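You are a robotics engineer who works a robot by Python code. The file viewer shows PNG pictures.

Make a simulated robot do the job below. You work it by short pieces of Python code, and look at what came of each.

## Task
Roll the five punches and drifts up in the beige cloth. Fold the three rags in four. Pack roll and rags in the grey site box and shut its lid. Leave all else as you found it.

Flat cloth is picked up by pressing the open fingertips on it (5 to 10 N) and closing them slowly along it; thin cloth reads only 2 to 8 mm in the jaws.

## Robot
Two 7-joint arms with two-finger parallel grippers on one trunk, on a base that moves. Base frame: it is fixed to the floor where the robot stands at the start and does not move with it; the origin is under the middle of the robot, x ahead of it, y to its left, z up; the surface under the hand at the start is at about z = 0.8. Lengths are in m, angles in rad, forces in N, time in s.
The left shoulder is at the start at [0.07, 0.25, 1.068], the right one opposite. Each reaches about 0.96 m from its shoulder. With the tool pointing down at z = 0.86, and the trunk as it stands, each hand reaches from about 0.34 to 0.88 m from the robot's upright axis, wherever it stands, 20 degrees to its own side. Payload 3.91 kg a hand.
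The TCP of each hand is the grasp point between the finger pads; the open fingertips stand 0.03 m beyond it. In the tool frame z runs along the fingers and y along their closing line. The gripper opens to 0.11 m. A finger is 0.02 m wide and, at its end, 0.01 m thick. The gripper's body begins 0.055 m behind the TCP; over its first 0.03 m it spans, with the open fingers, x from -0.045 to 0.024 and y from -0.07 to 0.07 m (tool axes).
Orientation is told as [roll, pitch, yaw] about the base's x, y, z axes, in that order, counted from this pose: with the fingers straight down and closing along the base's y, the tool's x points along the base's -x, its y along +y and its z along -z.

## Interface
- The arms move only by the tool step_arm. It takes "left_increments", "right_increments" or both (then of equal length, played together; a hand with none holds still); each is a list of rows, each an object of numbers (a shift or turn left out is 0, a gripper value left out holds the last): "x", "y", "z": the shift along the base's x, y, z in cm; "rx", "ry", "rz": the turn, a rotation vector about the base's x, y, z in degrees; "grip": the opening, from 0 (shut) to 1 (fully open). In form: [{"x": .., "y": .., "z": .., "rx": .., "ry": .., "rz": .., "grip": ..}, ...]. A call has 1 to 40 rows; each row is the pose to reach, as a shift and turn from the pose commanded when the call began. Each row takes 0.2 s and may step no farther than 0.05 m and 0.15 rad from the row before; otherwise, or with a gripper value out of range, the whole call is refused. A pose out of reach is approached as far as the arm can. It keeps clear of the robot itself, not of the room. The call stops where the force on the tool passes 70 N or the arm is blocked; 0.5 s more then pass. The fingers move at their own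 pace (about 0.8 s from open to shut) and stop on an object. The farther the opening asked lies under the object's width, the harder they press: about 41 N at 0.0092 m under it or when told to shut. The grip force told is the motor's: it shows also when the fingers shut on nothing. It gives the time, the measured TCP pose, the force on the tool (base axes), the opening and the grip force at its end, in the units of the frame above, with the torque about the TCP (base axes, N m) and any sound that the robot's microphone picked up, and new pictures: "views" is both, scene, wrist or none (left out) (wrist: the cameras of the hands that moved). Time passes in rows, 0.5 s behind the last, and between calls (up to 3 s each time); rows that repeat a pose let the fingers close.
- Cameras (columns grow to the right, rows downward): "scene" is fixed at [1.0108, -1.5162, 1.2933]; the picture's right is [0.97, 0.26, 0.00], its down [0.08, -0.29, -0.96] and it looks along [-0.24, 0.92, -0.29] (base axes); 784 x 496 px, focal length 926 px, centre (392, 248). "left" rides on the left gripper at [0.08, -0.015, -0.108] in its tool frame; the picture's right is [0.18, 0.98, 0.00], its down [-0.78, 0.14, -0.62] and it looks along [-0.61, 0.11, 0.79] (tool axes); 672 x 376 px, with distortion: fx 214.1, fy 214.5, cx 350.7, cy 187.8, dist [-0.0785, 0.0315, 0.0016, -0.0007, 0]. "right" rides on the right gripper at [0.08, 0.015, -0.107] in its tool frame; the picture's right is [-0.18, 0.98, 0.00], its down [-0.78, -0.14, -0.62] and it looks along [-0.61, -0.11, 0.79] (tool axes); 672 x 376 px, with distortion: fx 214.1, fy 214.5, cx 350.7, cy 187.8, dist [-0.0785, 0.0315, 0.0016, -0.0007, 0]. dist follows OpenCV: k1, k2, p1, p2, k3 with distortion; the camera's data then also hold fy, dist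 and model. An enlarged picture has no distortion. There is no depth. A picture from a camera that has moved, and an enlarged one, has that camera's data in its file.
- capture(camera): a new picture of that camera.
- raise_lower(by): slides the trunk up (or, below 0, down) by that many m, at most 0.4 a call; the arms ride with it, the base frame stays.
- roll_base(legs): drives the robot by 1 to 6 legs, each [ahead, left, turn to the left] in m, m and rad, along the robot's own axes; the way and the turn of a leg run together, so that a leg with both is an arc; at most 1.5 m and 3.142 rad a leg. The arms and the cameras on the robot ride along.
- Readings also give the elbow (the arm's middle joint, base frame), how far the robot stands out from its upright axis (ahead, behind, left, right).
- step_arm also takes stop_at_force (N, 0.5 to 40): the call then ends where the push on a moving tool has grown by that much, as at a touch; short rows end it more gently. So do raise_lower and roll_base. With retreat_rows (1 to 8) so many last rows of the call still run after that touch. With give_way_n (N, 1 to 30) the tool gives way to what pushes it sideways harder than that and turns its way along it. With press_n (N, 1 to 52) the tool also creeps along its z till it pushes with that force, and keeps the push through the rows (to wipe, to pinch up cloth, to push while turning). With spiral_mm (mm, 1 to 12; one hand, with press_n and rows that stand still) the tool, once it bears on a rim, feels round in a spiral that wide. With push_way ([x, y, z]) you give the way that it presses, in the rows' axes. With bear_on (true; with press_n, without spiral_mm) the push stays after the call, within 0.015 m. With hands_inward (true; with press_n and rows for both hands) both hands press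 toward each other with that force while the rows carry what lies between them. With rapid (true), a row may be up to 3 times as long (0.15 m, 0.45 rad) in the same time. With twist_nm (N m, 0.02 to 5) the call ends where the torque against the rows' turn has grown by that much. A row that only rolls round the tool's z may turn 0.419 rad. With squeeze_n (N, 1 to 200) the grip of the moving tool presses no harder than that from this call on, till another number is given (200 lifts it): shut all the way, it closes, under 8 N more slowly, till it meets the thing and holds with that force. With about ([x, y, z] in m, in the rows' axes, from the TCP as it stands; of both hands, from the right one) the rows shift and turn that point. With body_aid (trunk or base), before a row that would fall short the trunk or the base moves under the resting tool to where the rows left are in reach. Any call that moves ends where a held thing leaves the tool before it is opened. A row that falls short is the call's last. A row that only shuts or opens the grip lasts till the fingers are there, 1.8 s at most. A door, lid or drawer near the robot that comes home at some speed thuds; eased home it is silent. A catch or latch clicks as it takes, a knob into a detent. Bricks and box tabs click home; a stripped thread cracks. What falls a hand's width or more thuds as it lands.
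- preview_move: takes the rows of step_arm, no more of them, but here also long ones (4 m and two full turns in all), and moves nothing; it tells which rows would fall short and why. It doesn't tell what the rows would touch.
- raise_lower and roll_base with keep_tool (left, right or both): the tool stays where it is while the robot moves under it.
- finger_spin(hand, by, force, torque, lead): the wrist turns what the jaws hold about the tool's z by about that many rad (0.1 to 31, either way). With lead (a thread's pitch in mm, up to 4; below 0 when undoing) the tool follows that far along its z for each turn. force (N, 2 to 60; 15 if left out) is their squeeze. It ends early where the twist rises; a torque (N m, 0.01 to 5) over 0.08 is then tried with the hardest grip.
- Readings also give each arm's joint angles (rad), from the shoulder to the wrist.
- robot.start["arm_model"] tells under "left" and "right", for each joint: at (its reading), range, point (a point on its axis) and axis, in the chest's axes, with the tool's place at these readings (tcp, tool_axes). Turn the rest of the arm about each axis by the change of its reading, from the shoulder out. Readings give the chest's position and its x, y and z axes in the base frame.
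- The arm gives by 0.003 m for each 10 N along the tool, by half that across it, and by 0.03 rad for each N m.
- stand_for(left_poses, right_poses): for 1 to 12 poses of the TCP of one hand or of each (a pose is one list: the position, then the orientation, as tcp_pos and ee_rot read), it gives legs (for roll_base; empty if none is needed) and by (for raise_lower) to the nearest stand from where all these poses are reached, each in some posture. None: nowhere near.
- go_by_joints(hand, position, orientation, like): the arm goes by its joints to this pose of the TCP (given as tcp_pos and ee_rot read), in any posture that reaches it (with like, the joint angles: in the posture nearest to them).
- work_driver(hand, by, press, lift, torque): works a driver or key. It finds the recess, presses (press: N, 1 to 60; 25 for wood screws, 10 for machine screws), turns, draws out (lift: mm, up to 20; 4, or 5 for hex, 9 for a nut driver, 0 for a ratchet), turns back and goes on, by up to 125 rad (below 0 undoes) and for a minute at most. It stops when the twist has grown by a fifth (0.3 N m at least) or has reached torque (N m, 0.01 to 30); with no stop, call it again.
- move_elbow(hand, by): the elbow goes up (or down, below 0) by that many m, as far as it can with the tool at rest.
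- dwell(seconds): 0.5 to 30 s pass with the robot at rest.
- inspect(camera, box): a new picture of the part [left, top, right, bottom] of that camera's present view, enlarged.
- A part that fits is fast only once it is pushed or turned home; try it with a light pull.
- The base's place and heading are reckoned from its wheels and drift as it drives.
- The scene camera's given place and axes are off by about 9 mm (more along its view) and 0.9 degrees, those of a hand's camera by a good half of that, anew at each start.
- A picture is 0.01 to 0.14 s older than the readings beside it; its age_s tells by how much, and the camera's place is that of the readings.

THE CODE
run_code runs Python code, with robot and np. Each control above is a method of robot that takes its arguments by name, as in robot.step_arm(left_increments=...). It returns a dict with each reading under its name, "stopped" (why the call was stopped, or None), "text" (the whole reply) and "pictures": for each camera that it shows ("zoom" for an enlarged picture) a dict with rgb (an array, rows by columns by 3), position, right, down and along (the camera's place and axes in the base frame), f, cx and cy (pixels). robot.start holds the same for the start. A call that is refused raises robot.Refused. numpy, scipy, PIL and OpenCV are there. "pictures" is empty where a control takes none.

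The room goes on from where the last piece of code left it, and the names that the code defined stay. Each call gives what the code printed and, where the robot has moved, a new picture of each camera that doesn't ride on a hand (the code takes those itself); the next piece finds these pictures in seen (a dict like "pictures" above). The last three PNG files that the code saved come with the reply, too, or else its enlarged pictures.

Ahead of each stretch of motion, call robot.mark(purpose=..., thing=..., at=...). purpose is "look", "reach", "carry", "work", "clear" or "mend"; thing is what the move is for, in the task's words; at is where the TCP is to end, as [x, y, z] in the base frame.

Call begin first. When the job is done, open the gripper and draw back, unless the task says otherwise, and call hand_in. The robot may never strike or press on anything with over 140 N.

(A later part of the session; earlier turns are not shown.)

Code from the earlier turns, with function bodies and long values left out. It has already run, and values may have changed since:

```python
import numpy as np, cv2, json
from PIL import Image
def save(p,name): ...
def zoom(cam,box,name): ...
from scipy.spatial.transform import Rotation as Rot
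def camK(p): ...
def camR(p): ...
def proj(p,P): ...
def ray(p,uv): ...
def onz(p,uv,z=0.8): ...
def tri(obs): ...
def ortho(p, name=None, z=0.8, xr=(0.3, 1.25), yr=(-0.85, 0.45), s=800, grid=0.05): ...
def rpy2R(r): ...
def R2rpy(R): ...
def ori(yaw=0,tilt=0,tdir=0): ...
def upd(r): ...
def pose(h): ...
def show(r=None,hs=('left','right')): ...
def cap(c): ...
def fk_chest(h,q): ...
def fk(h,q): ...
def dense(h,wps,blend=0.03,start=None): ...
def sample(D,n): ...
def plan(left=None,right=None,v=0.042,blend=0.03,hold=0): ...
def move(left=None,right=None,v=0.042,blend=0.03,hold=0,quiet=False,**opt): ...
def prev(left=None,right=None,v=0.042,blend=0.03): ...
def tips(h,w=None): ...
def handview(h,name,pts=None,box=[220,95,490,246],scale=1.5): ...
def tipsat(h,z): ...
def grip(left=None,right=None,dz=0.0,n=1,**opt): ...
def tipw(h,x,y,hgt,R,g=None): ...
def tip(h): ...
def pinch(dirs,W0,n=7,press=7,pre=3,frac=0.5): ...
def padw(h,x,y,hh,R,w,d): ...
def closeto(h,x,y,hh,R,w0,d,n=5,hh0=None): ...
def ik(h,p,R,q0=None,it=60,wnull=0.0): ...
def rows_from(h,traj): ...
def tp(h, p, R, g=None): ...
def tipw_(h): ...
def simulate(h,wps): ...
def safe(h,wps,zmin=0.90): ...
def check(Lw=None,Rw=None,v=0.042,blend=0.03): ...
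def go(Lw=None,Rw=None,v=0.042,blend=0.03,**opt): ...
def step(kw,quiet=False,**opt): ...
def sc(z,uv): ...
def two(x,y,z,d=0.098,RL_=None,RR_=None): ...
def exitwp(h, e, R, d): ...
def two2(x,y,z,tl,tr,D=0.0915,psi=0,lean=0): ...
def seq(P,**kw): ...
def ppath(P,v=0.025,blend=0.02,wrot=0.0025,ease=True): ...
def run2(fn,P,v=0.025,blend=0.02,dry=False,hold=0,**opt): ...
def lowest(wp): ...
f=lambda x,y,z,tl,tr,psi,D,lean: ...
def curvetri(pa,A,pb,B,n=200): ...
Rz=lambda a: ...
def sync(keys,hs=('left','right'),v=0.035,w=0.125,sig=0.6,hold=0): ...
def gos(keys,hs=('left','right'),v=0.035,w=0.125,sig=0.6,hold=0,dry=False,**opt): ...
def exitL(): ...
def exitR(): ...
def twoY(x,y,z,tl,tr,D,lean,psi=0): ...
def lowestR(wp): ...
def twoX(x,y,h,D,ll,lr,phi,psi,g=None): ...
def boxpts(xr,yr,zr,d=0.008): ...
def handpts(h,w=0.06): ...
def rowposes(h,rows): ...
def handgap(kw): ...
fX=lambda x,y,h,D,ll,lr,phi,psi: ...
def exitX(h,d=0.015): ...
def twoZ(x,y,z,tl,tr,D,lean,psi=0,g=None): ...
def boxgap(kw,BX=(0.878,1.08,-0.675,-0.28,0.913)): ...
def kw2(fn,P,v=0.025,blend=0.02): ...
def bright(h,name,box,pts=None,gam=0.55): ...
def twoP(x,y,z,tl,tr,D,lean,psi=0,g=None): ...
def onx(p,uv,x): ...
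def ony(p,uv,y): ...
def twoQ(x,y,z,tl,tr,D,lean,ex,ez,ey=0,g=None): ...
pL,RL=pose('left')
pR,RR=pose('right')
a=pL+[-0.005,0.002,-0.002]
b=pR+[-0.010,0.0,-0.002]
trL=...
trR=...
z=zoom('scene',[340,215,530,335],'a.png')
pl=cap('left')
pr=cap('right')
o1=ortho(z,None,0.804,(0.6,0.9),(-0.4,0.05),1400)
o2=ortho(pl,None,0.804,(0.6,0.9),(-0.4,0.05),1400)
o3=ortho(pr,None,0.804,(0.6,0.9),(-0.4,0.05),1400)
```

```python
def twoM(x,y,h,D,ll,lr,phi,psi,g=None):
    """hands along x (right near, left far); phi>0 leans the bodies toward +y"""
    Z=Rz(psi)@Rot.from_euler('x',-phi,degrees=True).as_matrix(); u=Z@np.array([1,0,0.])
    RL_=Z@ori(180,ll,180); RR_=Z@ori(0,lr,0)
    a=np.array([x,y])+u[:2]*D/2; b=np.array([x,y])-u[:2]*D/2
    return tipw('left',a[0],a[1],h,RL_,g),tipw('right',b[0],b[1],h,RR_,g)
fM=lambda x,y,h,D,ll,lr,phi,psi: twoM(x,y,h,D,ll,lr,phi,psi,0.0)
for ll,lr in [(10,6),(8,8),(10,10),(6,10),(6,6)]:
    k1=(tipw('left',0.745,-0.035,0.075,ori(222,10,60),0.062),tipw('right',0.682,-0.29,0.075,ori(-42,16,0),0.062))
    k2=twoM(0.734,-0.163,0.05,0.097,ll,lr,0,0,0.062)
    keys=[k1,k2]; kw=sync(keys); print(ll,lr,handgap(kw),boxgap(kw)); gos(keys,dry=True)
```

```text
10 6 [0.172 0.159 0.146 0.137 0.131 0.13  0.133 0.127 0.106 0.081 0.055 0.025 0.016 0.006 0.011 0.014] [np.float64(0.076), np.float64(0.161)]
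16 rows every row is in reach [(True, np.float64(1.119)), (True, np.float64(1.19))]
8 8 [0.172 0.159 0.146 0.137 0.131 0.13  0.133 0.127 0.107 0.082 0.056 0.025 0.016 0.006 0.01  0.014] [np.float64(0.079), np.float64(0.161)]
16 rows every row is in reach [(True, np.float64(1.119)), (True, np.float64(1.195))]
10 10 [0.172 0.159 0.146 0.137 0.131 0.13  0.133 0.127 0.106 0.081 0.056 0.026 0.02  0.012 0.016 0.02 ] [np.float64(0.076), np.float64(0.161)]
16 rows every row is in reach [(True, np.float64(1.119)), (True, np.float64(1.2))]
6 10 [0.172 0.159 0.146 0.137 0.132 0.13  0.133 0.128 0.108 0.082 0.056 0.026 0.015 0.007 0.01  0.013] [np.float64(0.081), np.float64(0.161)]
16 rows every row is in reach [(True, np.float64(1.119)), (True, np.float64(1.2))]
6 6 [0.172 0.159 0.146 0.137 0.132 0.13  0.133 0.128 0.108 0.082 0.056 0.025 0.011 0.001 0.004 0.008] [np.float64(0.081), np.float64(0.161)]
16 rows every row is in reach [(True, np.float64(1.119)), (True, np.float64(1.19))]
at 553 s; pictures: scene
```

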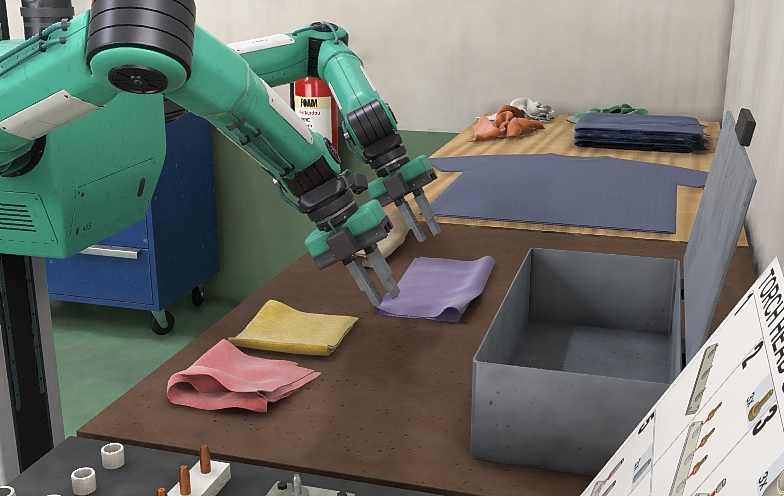

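```python
k1=(tipw('left',0.765,-0.045,0.07,ori(205,8,130),0.062),tipw('right',0.675,-0.28,0.07,ori(-25,14,0),0.062))
k2=twoM(0.734,-0.163,0.045,0.097,10,10,0,0,0.062)
keys=[k1,k2]; kw=sync(keys); print(handgap(kw),boxgap(kw))
print([np.round(lowest((p,R,0.062)),3) for p,R in rowposes('left',kw['left_increments'])][:6])
if handgap(kw).min()>0.015:
    robot.mark(purpose='reach',thing='purple rag',at=[float(v) for v in k2[0][0]])
    r=gos(keys)
    pl=cap('left'); pr=cap('right')
    Image.fromarray(np.vstack([pl['rgb'],pr['rgb']])).resize((1008,1128)).save('b.png')
    o2=ortho(pl,None,0.804,(0.62,0.85),(-0.35,0.02),2000,0.02); o3=ortho(pr,None,0.804,(0.62,0.85),(-0.35,0.02),2000,0.02)
    Image.fromarray(np.hstack([o2,o3])).save('c.png')
```

```text
[0.173 0.163 0.154 0.149 0.148 0.15  0.156 0.149 0.14  0.133 0.123 0.092 0.047 0.03  0.019 0.02 ] [np.float64(0.075), np.float64(0.162)]
[array([0.874, 0.918, 0.829]), array([0.883, 0.922, 0.832]), array([0.892, 0.927, 0.836]), array([0.9  , 0.933, 0.84 ]), array([0.909, 0.939, 0.844]), array([0.918, 0.945, 0.848])]
t 557.3 stopped: None
  left pos [0.7878, -0.1632, 0.8768] rot [   0.1  -10.4 -179.9] F [0.0, 1.0, 0.8] w 0.0617 gf 0.0 q [1.719, 0.335, -1.855, 1.201, -1.222, 1.524, 0.82]
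  right pos [0.68, -0.1634, 0.8731] rot [ 0.3 -9.9  0.1] F [0.0, 0.5, -0.5] w 0.062 gf 0.1 q [1.916, -0.01, -2.018, 1.515, -1.36, 1.134, -1.703]
at 557 s; pictures: scene, b.png, c.png
```

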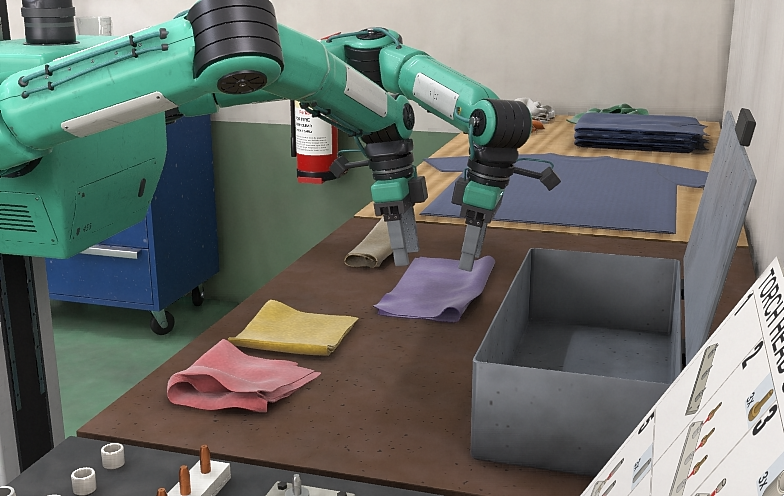

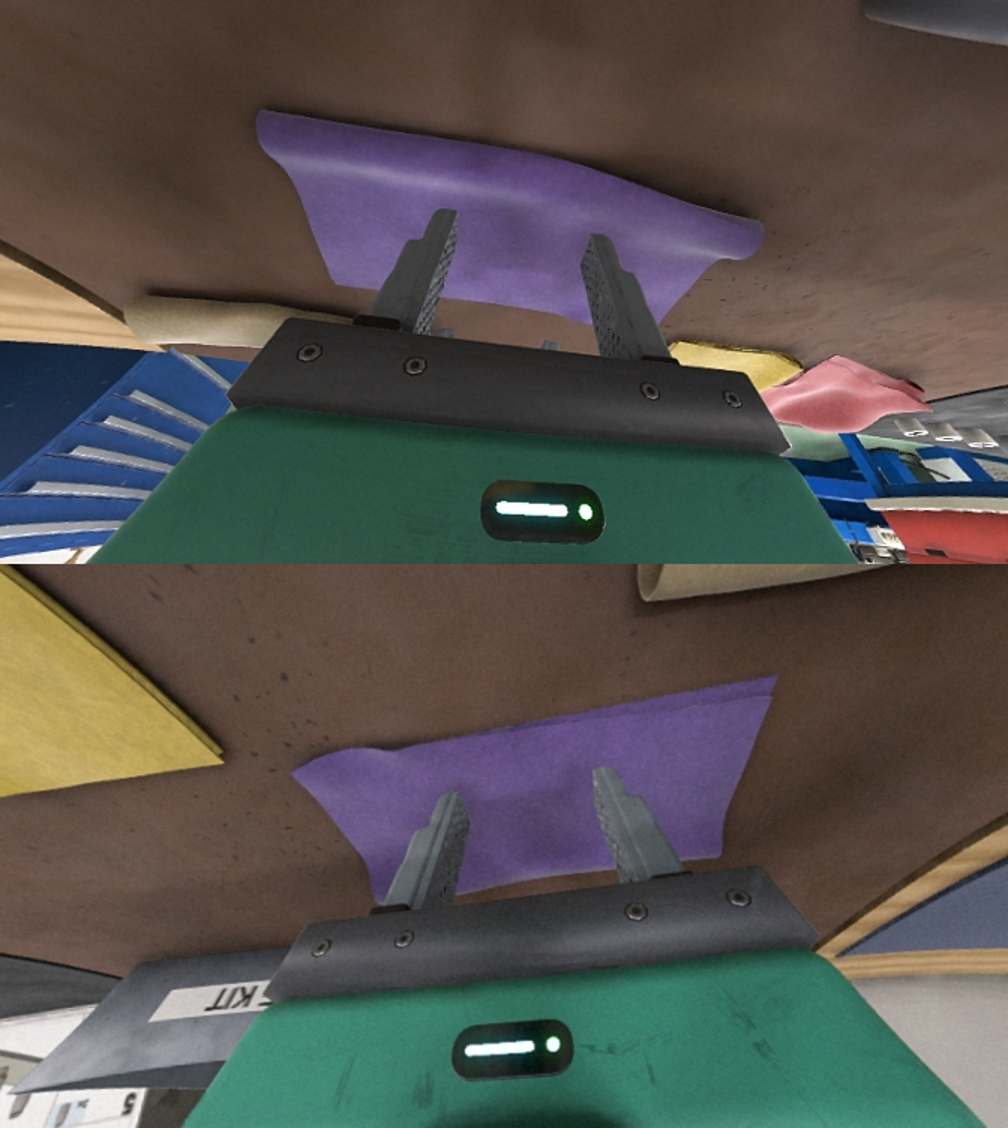

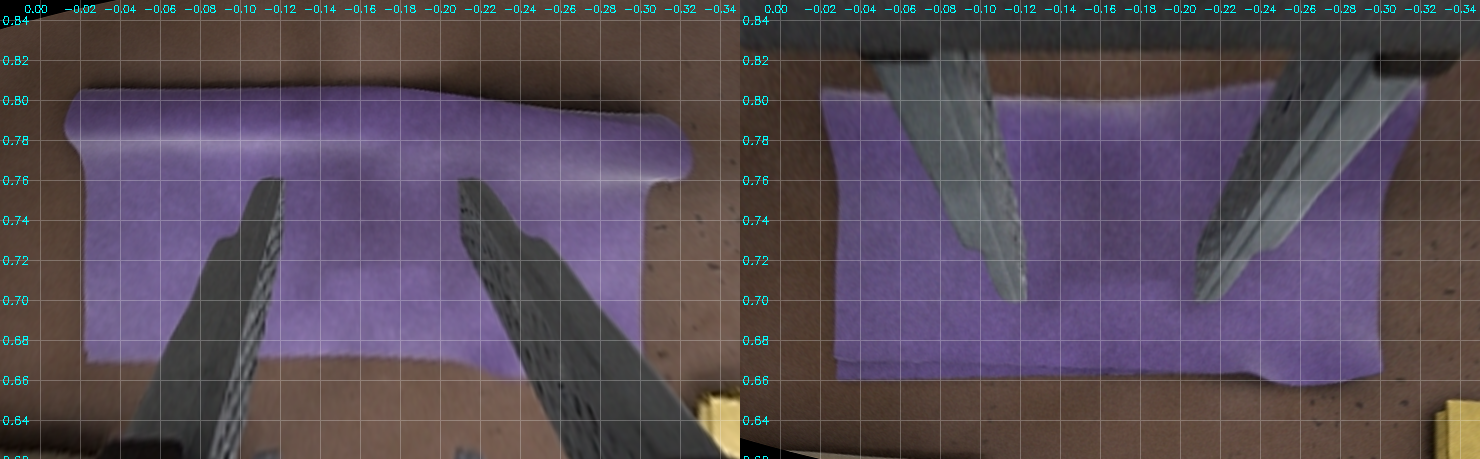

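```python
a,b=twoM(0.735,-0.165,0.007,0.097,10,10,0,0,0.062)
a=(a[0]+[0,0.001,0.001],a[1],a[2]); b=(b[0]+[0,-0.002,0],b[1],b[2])
robot.mark(purpose='reach',thing='purple rag',at=[float(v) for v in a[0]])
r=gos([(a,b)],v=0.02)
robot.mark(purpose='work',thing='purple rag',at=[float(v) for v in a[0]-[0,0,0.005]])
r=pinch({'left':(0,1),'right':(0,1)},0.062,n=5,press=7,frac=0)
z=zoom('scene',[340,215,530,335],'a.png')
zl=bright('left','b.png',[230,70,470,205]); zr=bright('right','c.png',[230,70,470,205])
```

```text
t 558.6 stopped: None
  left pos [0.7889, -0.1628, 0.8391] rot [  0.   -9.9 179.7] F [-0.1, 0.7, 0.7] w 0.0617 gf 0.2 q [1.67, 0.33, -1.873, 1.196, -1.258, 1.471, 0.81]
  right pos [0.6817, -0.1672, 0.8346] rot [-0.3 -9.9 -0.4] F [-0.1, 0.5, -0.6] w 0.062 gf 0.0 q [1.873, -0.03, -2.07, 1.506, -1.396, 1.087, -1.677]
t 566.6 stopped: None
  left pos [0.7869, -0.1641, 0.835] rot [ -0.2  -9.7 179.8] F [-0.4, 0.9, 6.4] w 0.004 gf 41.1 q [1.663, 0.328, -1.874, 1.199, -1.265, 1.464, 0.817]
  right pos [0.6823, -0.1673, 0.8326] rot [  0.1 -10.1  -0.5] F [-0.3, -0.7, 8.5] w 0.0053 gf 7.1 q [1.864, -0.026, -2.068, 1.503, -1.405, 1.082, -1.676]
at 567 s; pictures: scene, a.png, b.png, c.png
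```

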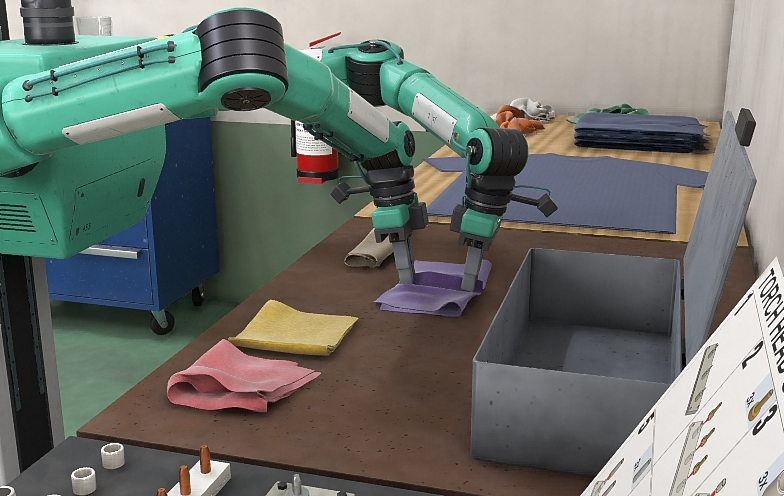

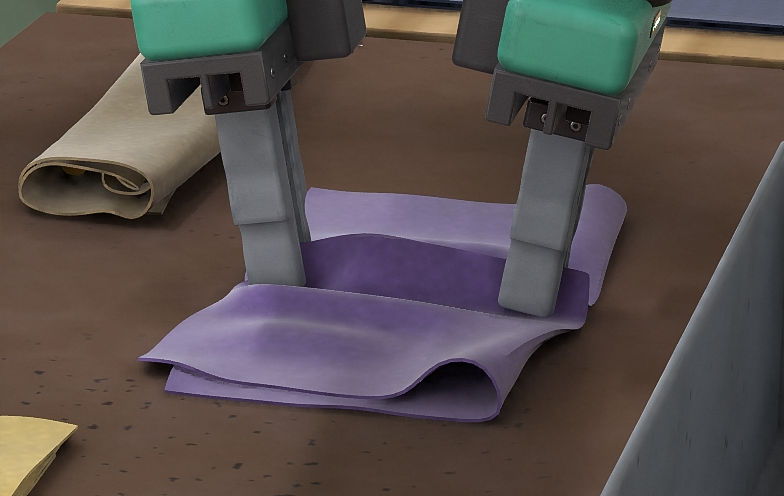

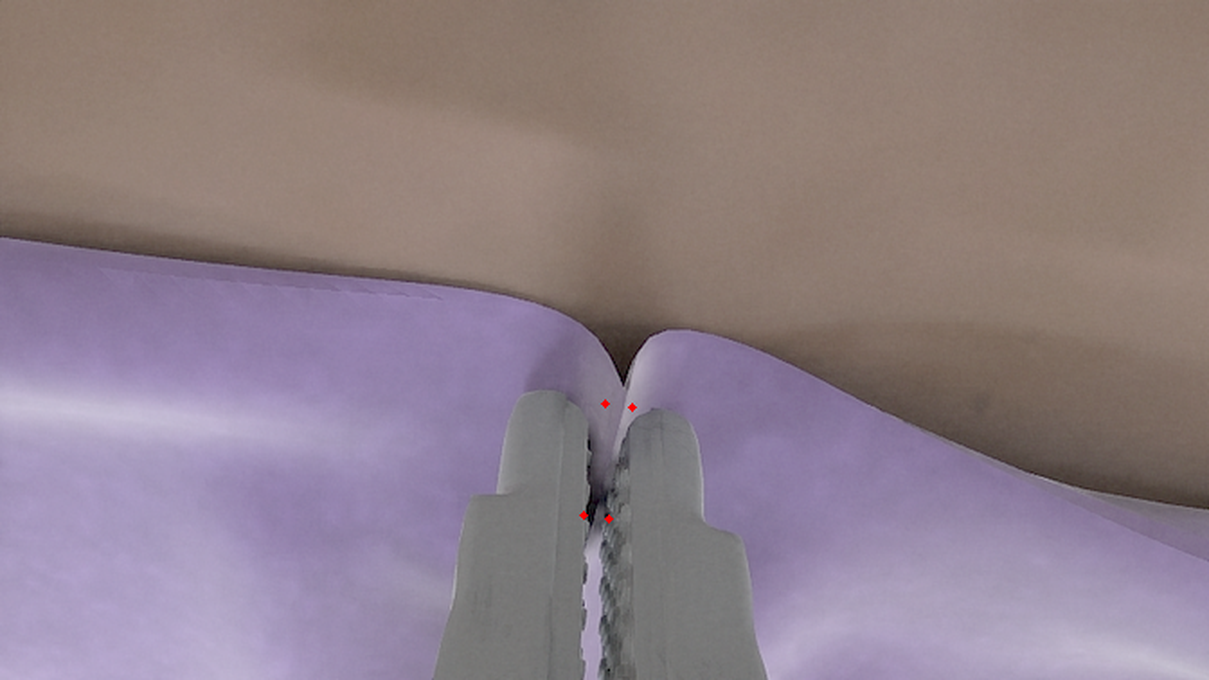

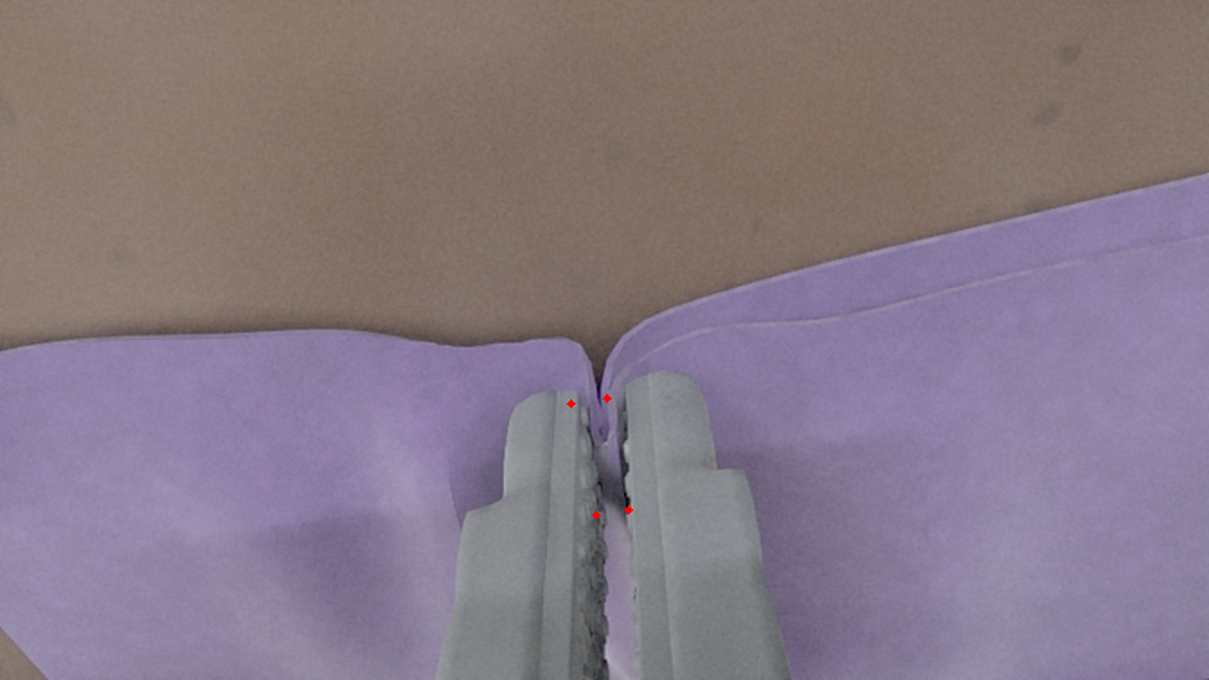

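```python
tl_=tips('left').mean(0); tr_=tips('right').mean(0); c=(tl_+tr_)/2; D0=np.linalg.norm((tl_-tr_)[:2]); psi0=np.degrees(np.arctan2((tl_-tr_)[1],(tl_-tr_)[0])); print(c,D0,psi0)
P=[(c[0],c[1],0.004,D0,10,10,0,0),(c[0],c[1]-0.002,0.05,D0,10,10,0,0),(c[0]-0.003,-0.185,0.11,D0,10,10,0,0),(0.73,-0.215,0.148,D0,10,10,0,0)]
def fM(x,y,h,D,ll,lr,phi,psi):
    a,b=twoM(x,y,h,D,ll,lr,phi,psi,0.0); return (a[0]+[0,0.0016,0],a[1],a[2]),(b[0]-[0,0.0016,0],b[1],b[2])
kw=kw2(fM,P,v=0.02); print(handgap(kw),boxgap(kw))
robot.mark(purpose='work',thing='purple rag',at=[float(v) for v in fM(*P[-1])[0][0]])
r=run2(fM,P,v=0.02); Plast=P[-1]
```

```text
[ 0.7347 -0.1656  0.8042] 0.09435894027591937 2.001412382149197
[0.018 0.018 0.018 0.018 0.018 0.018 0.018 0.018 0.018 0.018] [np.float64(0.07), np.float64(0.177)]
t 569.1 stopped: None
  left pos [0.7826, -0.213, 0.9761] rot [ -0.1 -10.2 179.8] F [-0.4, 0.7, 0.4] w 0.004 gf 40.8 q [1.827, 0.239, -1.775, 1.131, -1.155, 1.665, 0.867]
  right pos [0.6779, -0.217, 0.9719] rot [ -0.4 -10.1   0.1] F [0.1, 0.3, -0.5] w 0.0047 gf 5.5 q [2.063, 0.141, -1.939, 1.613, -1.262, 1.255, -1.782]
at 569 s; pictures: scene
```

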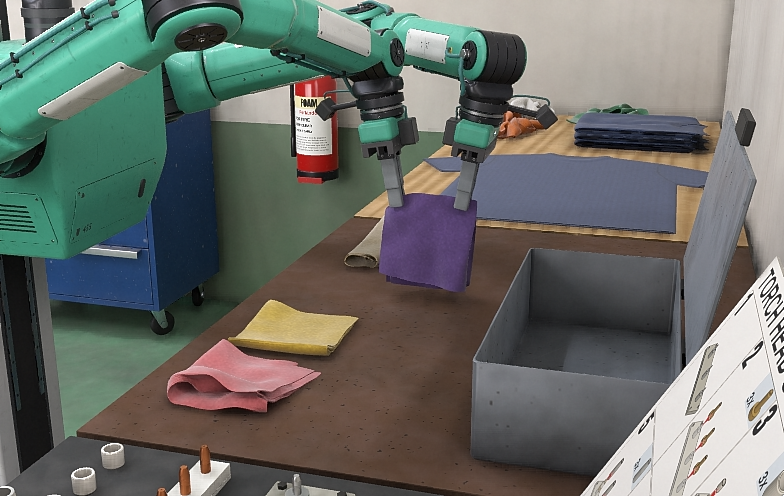

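```python
z=zoom('scene',[340,170,560,335],'a.png')
zl=bright('left','b.png',[230,50,470,185]); zr=bright('right','c.png',[230,50,470,185])
```

```text
at 571 s; pictures: a.png, b.png, c.png
```

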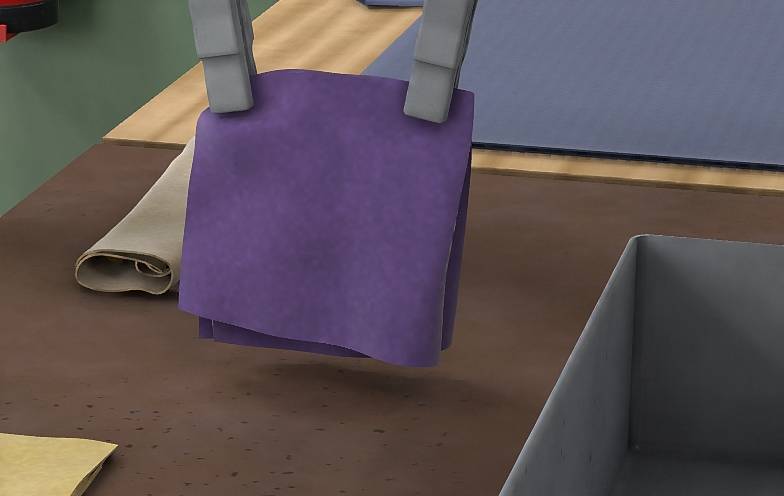

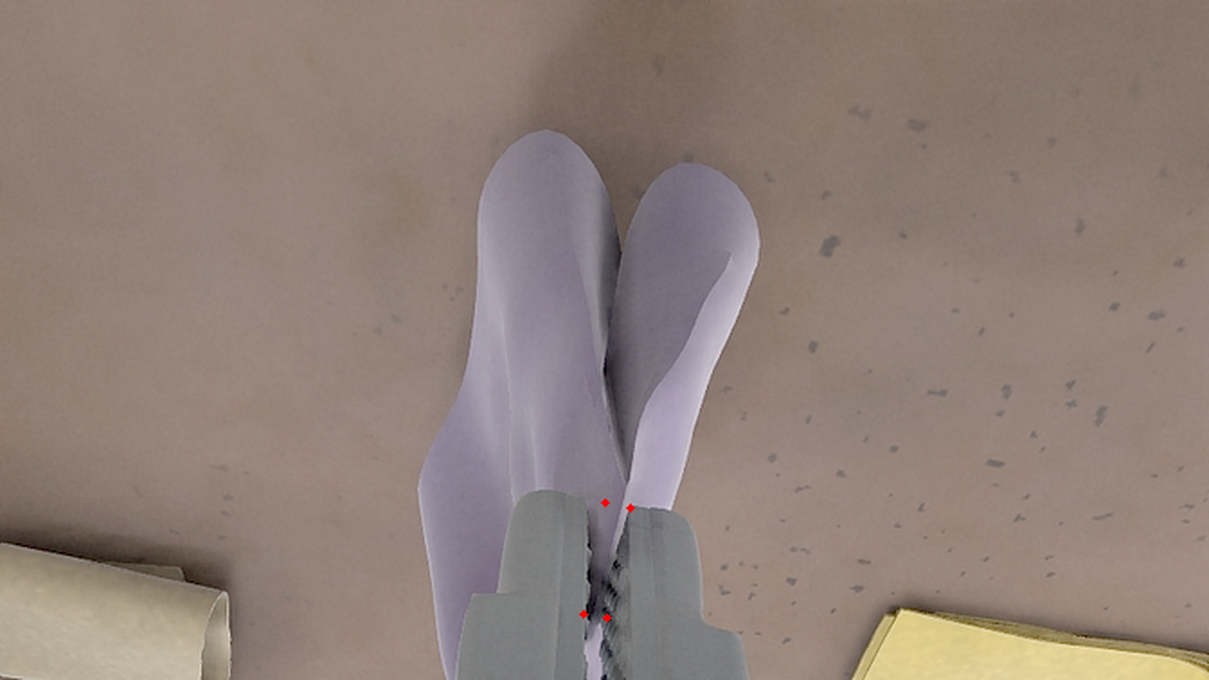

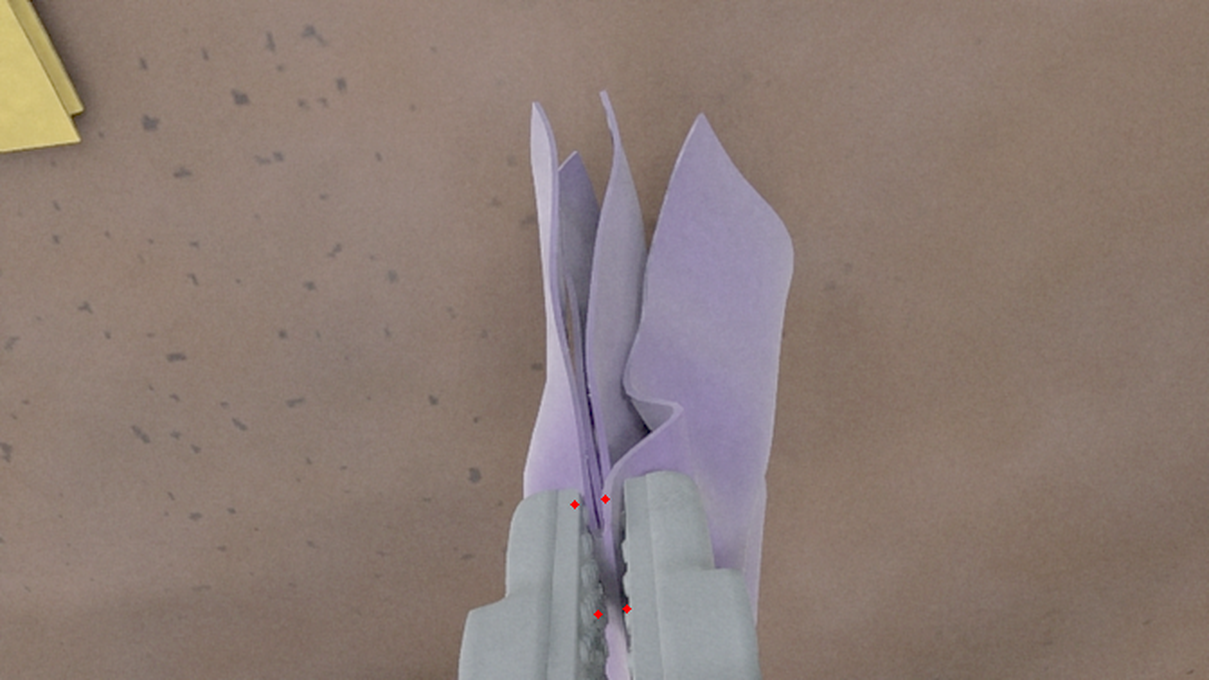

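```python
P=[Plast,(0.728,-0.210,0.118,D0,10,10,3,0),(0.724,-0.14,0.062,D0,10,10,18,0),(0.722,-0.075,0.019,D0,10,10,28,0)]
kw=kw2(fM,P,v=0.018); print(handgap(kw),boxgap(kw),[lowest(w) for w in fM(*P[-1])])
robot.mark(purpose='work',thing='purple rag',at=[float(v) for v in fM(*P[-1])[0][0]])
r=run2(fM,P,v=0.018); Plast=P[-1]
z=zoom('scene',[340,190,540,325],'a.png')
zl=bright('left','b.png',[200,50,500,219]); zr=bright('right','c.png',[200,50,500,219])
```

```text
[0.018 0.018 0.018 0.018 0.018 0.018 0.018 0.018 0.018 0.018 0.018 0.018 0.018] [np.float64(0.106), np.float64(0.193)] [array([0.858, 0.912, 0.814]), array([0.855, 0.908, 0.81 ])]
13 rows right hand would fall short: row 12, 13 (row 12: joint 2 at its end (1 is at the shoulder); short by 0.004 m and 0.0 rad; no clear posture reaches the last pose from here; it does with the base 0.1 m ahead and 0.0 to the left; it does with the tool turned by [0.175, 0.175, -0.052] rad about the base axes; with body_aid the robot looks for a place from which the rows are in reach) (True, np.float64(1.057)) (True, np.float64(1.049))
at 571 s; pictures: scene, a.png, b.png, c.png
```

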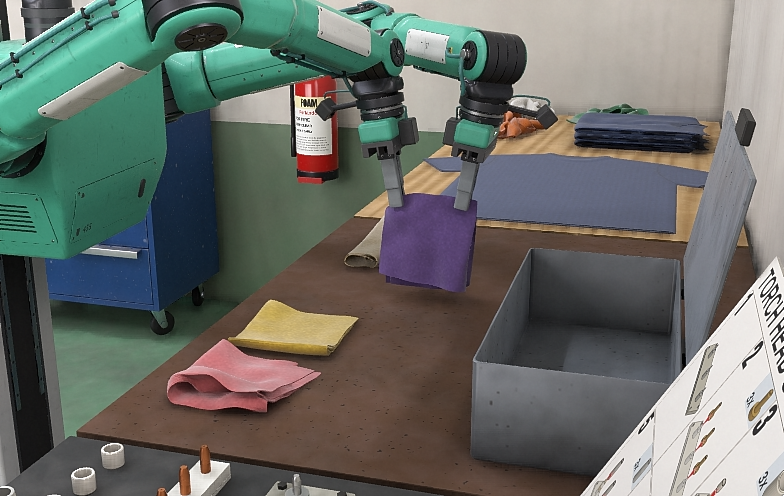

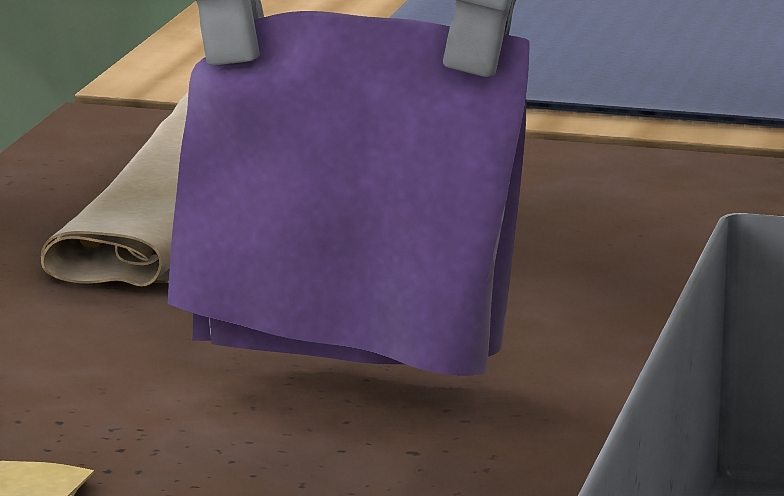

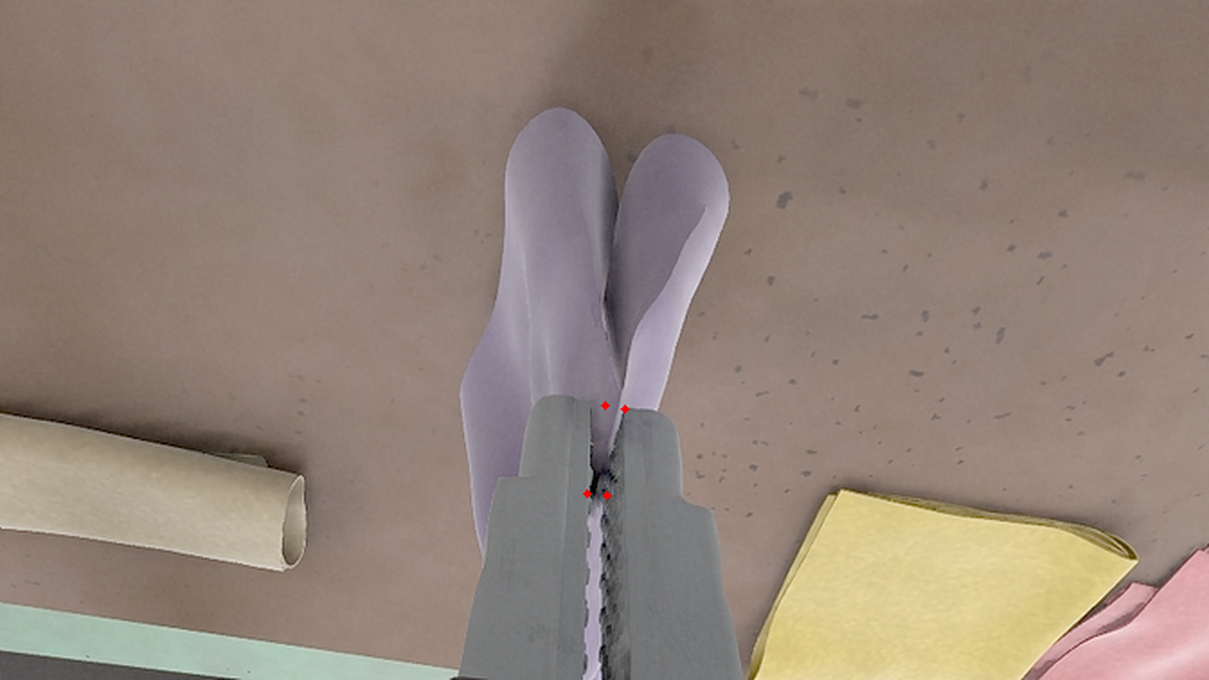

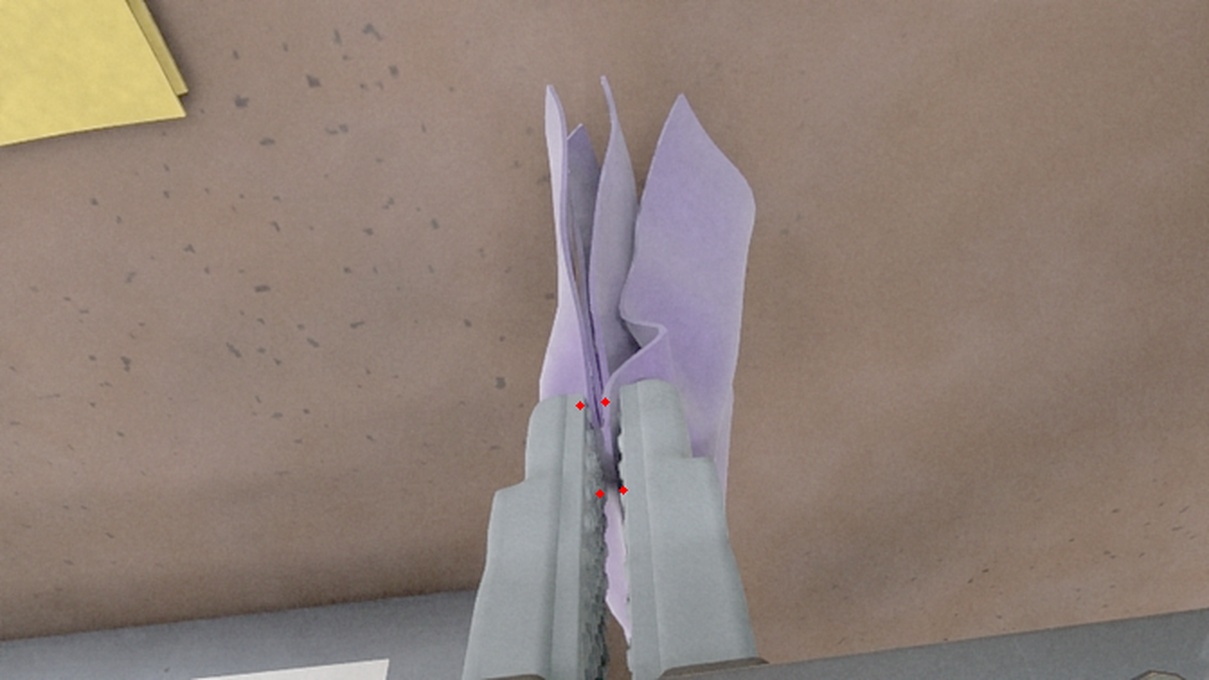

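```python
P0=(0.73,-0.215,0.148,D0,10,10,0,0)
for ye,ph,ys in [(-0.085,20,-0.215),(-0.095,24,-0.225),(-0.105,26,-0.235)]:
    P=[P0,(0.73,ys,0.122,D0,10,10,2,0),(0.73,(ys+ye)/2+0.005,0.062,D0,10,10,ph*0.65,0),(0.73,ye,0.019,D0,10,10,ph,0)]
    run2(fM,P,v=0.018,dry=True)
    a,b=fM(*P[-1]); up=[(w[0]-w[1][:,2]*0.04,w[1],0.022) for w in (a,b)]
    gos([fM(*P[2]),(a,b),tuple(up)],dry=True)
```

```text
13 rows every row is in reach (True, np.float64(1.073)) (True, np.float64(1.138))
9 rows every row is in reach [(True, np.float64(1.079)), (True, np.float64(1.138))]
13 rows every row is in reach (True, np.float64(1.064)) (True, np.float64(1.124))
9 rows every row is in reach [(True, np.float64(1.071)), (True, np.float64(1.114))]
13 rows every row is in reach (True, np.float64(1.06)) (True, np.float64(1.128))
8 rows every row is in reach [(True, np.float64(1.067)), (True, np.float64(1.117))]
at 571 s; pictures: scene
```

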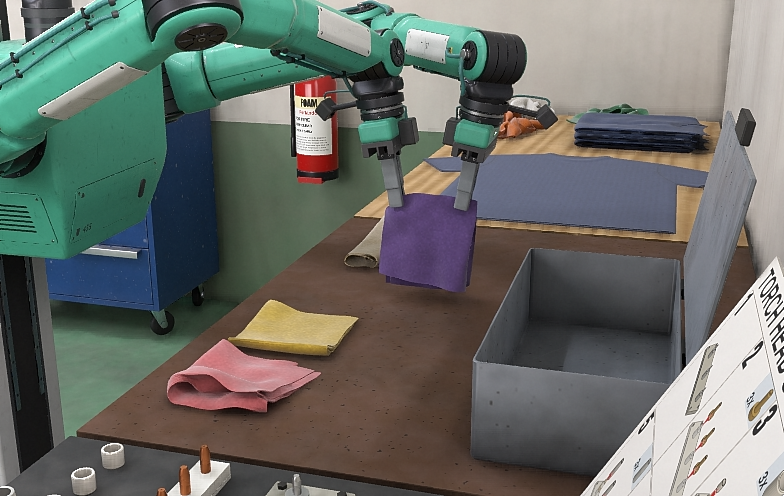

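```python
ye,ph,ys=-0.085,23,-0.215
P=[P0,(0.73,ys+0.002,0.122,D0,10,10,2,0),(0.73,-0.143,0.064,D0,10,10,ph*0.65,0),(0.73,ye,0.019,D0,10,10,ph,0)]
robot.mark(purpose='work',thing='purple rag',at=[float(v) for v in fM(*P[-1])[0][0]])
r=run2(fM,P,v=0.018)
if r is not None:
    Plast=P[-1]
    z=zoom('scene',[340,190,540,325],'a.png')
    zl=bright('left','b.png',[200,50,500,219]); zr=bright('right','c.png',[200,50,500,219])
```

```text
t 574.1 stopped: None
  left pos [0.7827, -0.0708, 0.8481] rot [ 23.4  -9.1 176.3] F [-0.4, 1.0, 0.8] w 0.004 gf 40.7 q [1.573, 0.651, -1.703, 1.3, -1.105, 1.354, 0.543]
  right pos [0.6779, -0.0746, 0.8445] rot [-23.3  -9.    4. ] F [-0.3, 0.6, -0.1] w 0.0047 gf 4.7 q [1.705, -0.405, -1.939, 0.984, -1.494, 1.641, -1.833]
at 574 s; pictures: scene, a.png, b.png, c.png
```

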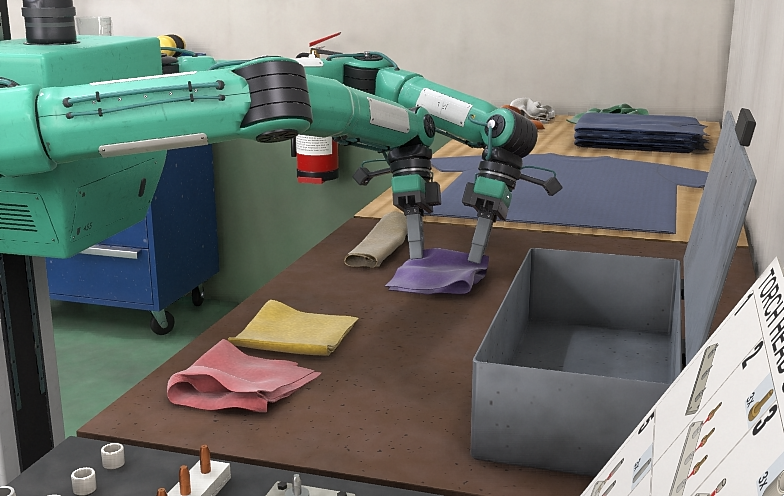

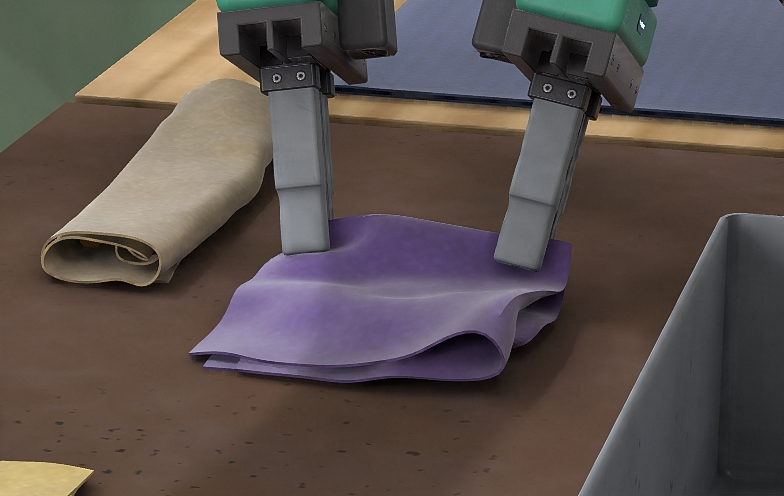

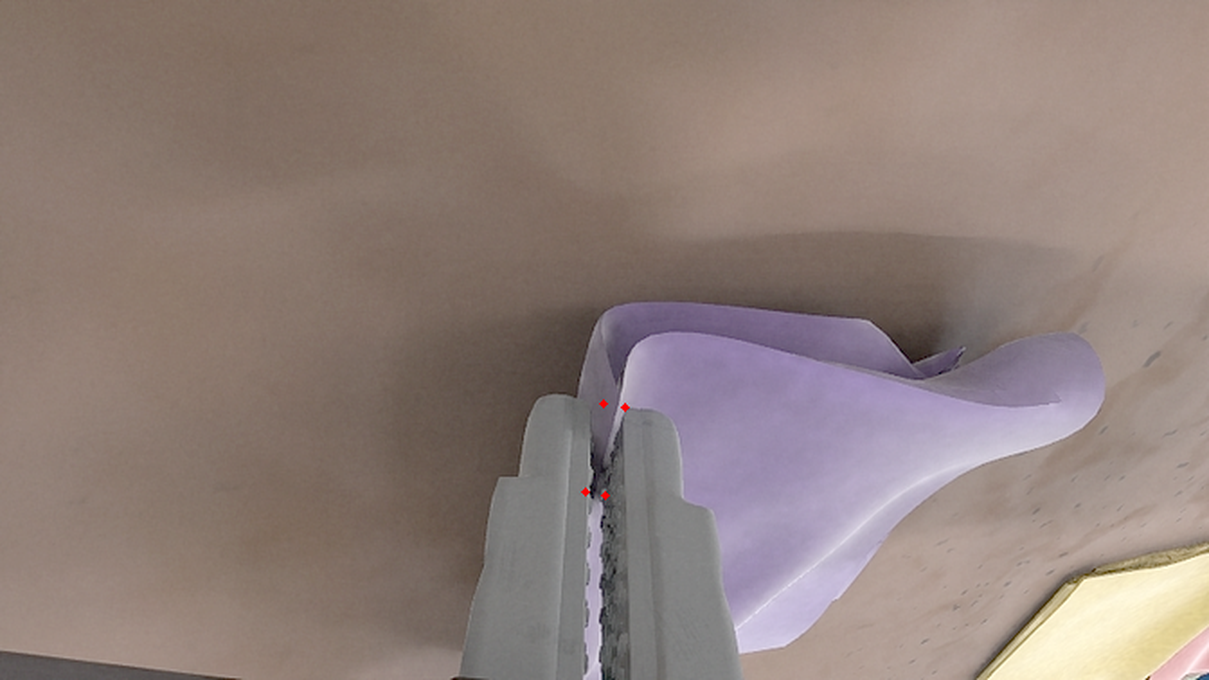

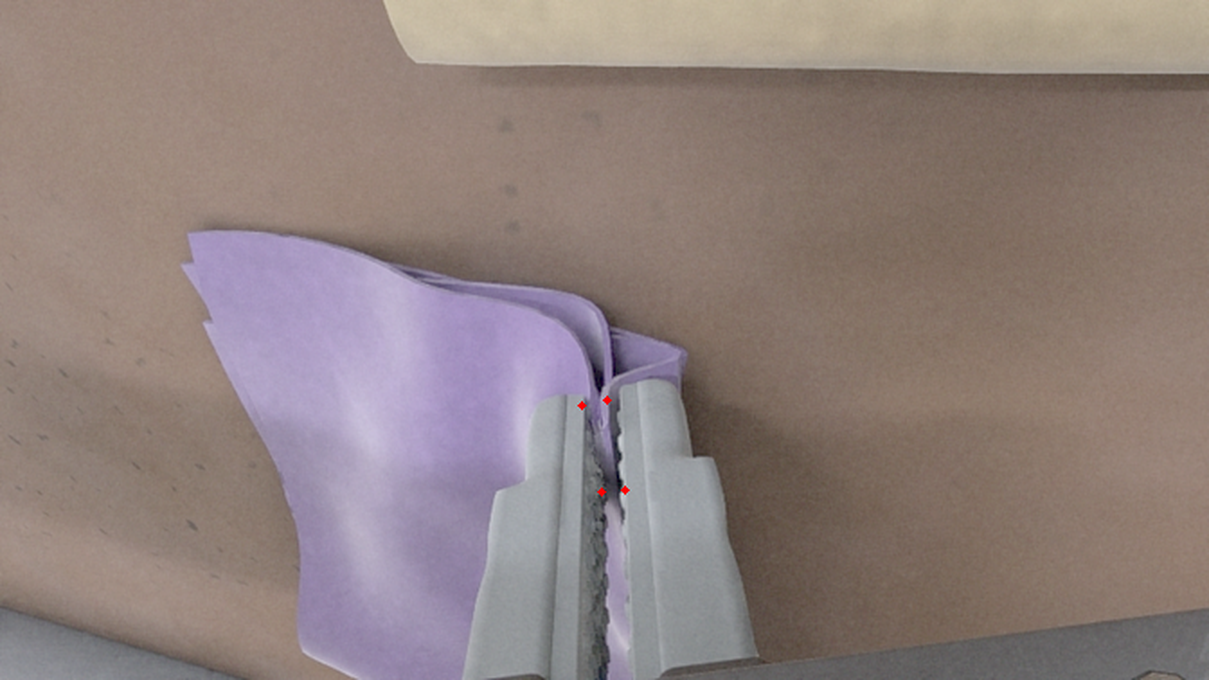

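```python
kw={}
for h in('left','right'):
    p,R=pose(h); u=-R[:,2].copy(); u=(u+np.array([0,-0.1,0.3])); u/=np.linalg.norm(u)
    tr=[(p,R,0.022)]*2+[(p+u*d,R,0.022) for d in (0.008,0.024,0.044,0.058)]
    kw[h+'_increments']=rows_from(h,tr)
print(robot.preview_move(**kw)['text'][:200],handgap(kw))
robot.mark(purpose='clear',thing='purple rag',at=[float(v) for v in tr[-1][0]])
r=step(kw)
z=zoom('scene',[340,190,540,325],'a.png')
zl=bright('left','b.png',[250,50,550,219]); zr=bright('right','c.png',[160,50,460,219])
```

```text
every row is in reach [0.018 0.018 0.02  0.024 0.029 0.033]
t 576.7 stopped: None
  left pos [0.7898, -0.0593, 0.9041] rot [ 23.4  -9.2 176.3] F [-0.4, 1.2, 0.7] w 0.022 gf 0.0 q [1.644, 0.656, -1.679, 1.274, -1.07, 1.447, 0.545]
  right pos [0.6699, -0.0614, 0.8994] rot [-23.4  -9.    3.9] F [-0.4, 0.8, -0.5] w 0.0217 gf 0.0 q [1.707, -0.405, -1.763, 0.969, -1.592, 1.789, -1.845]
at 577 s; pictures: scene, a.png, b.png, c.png
```

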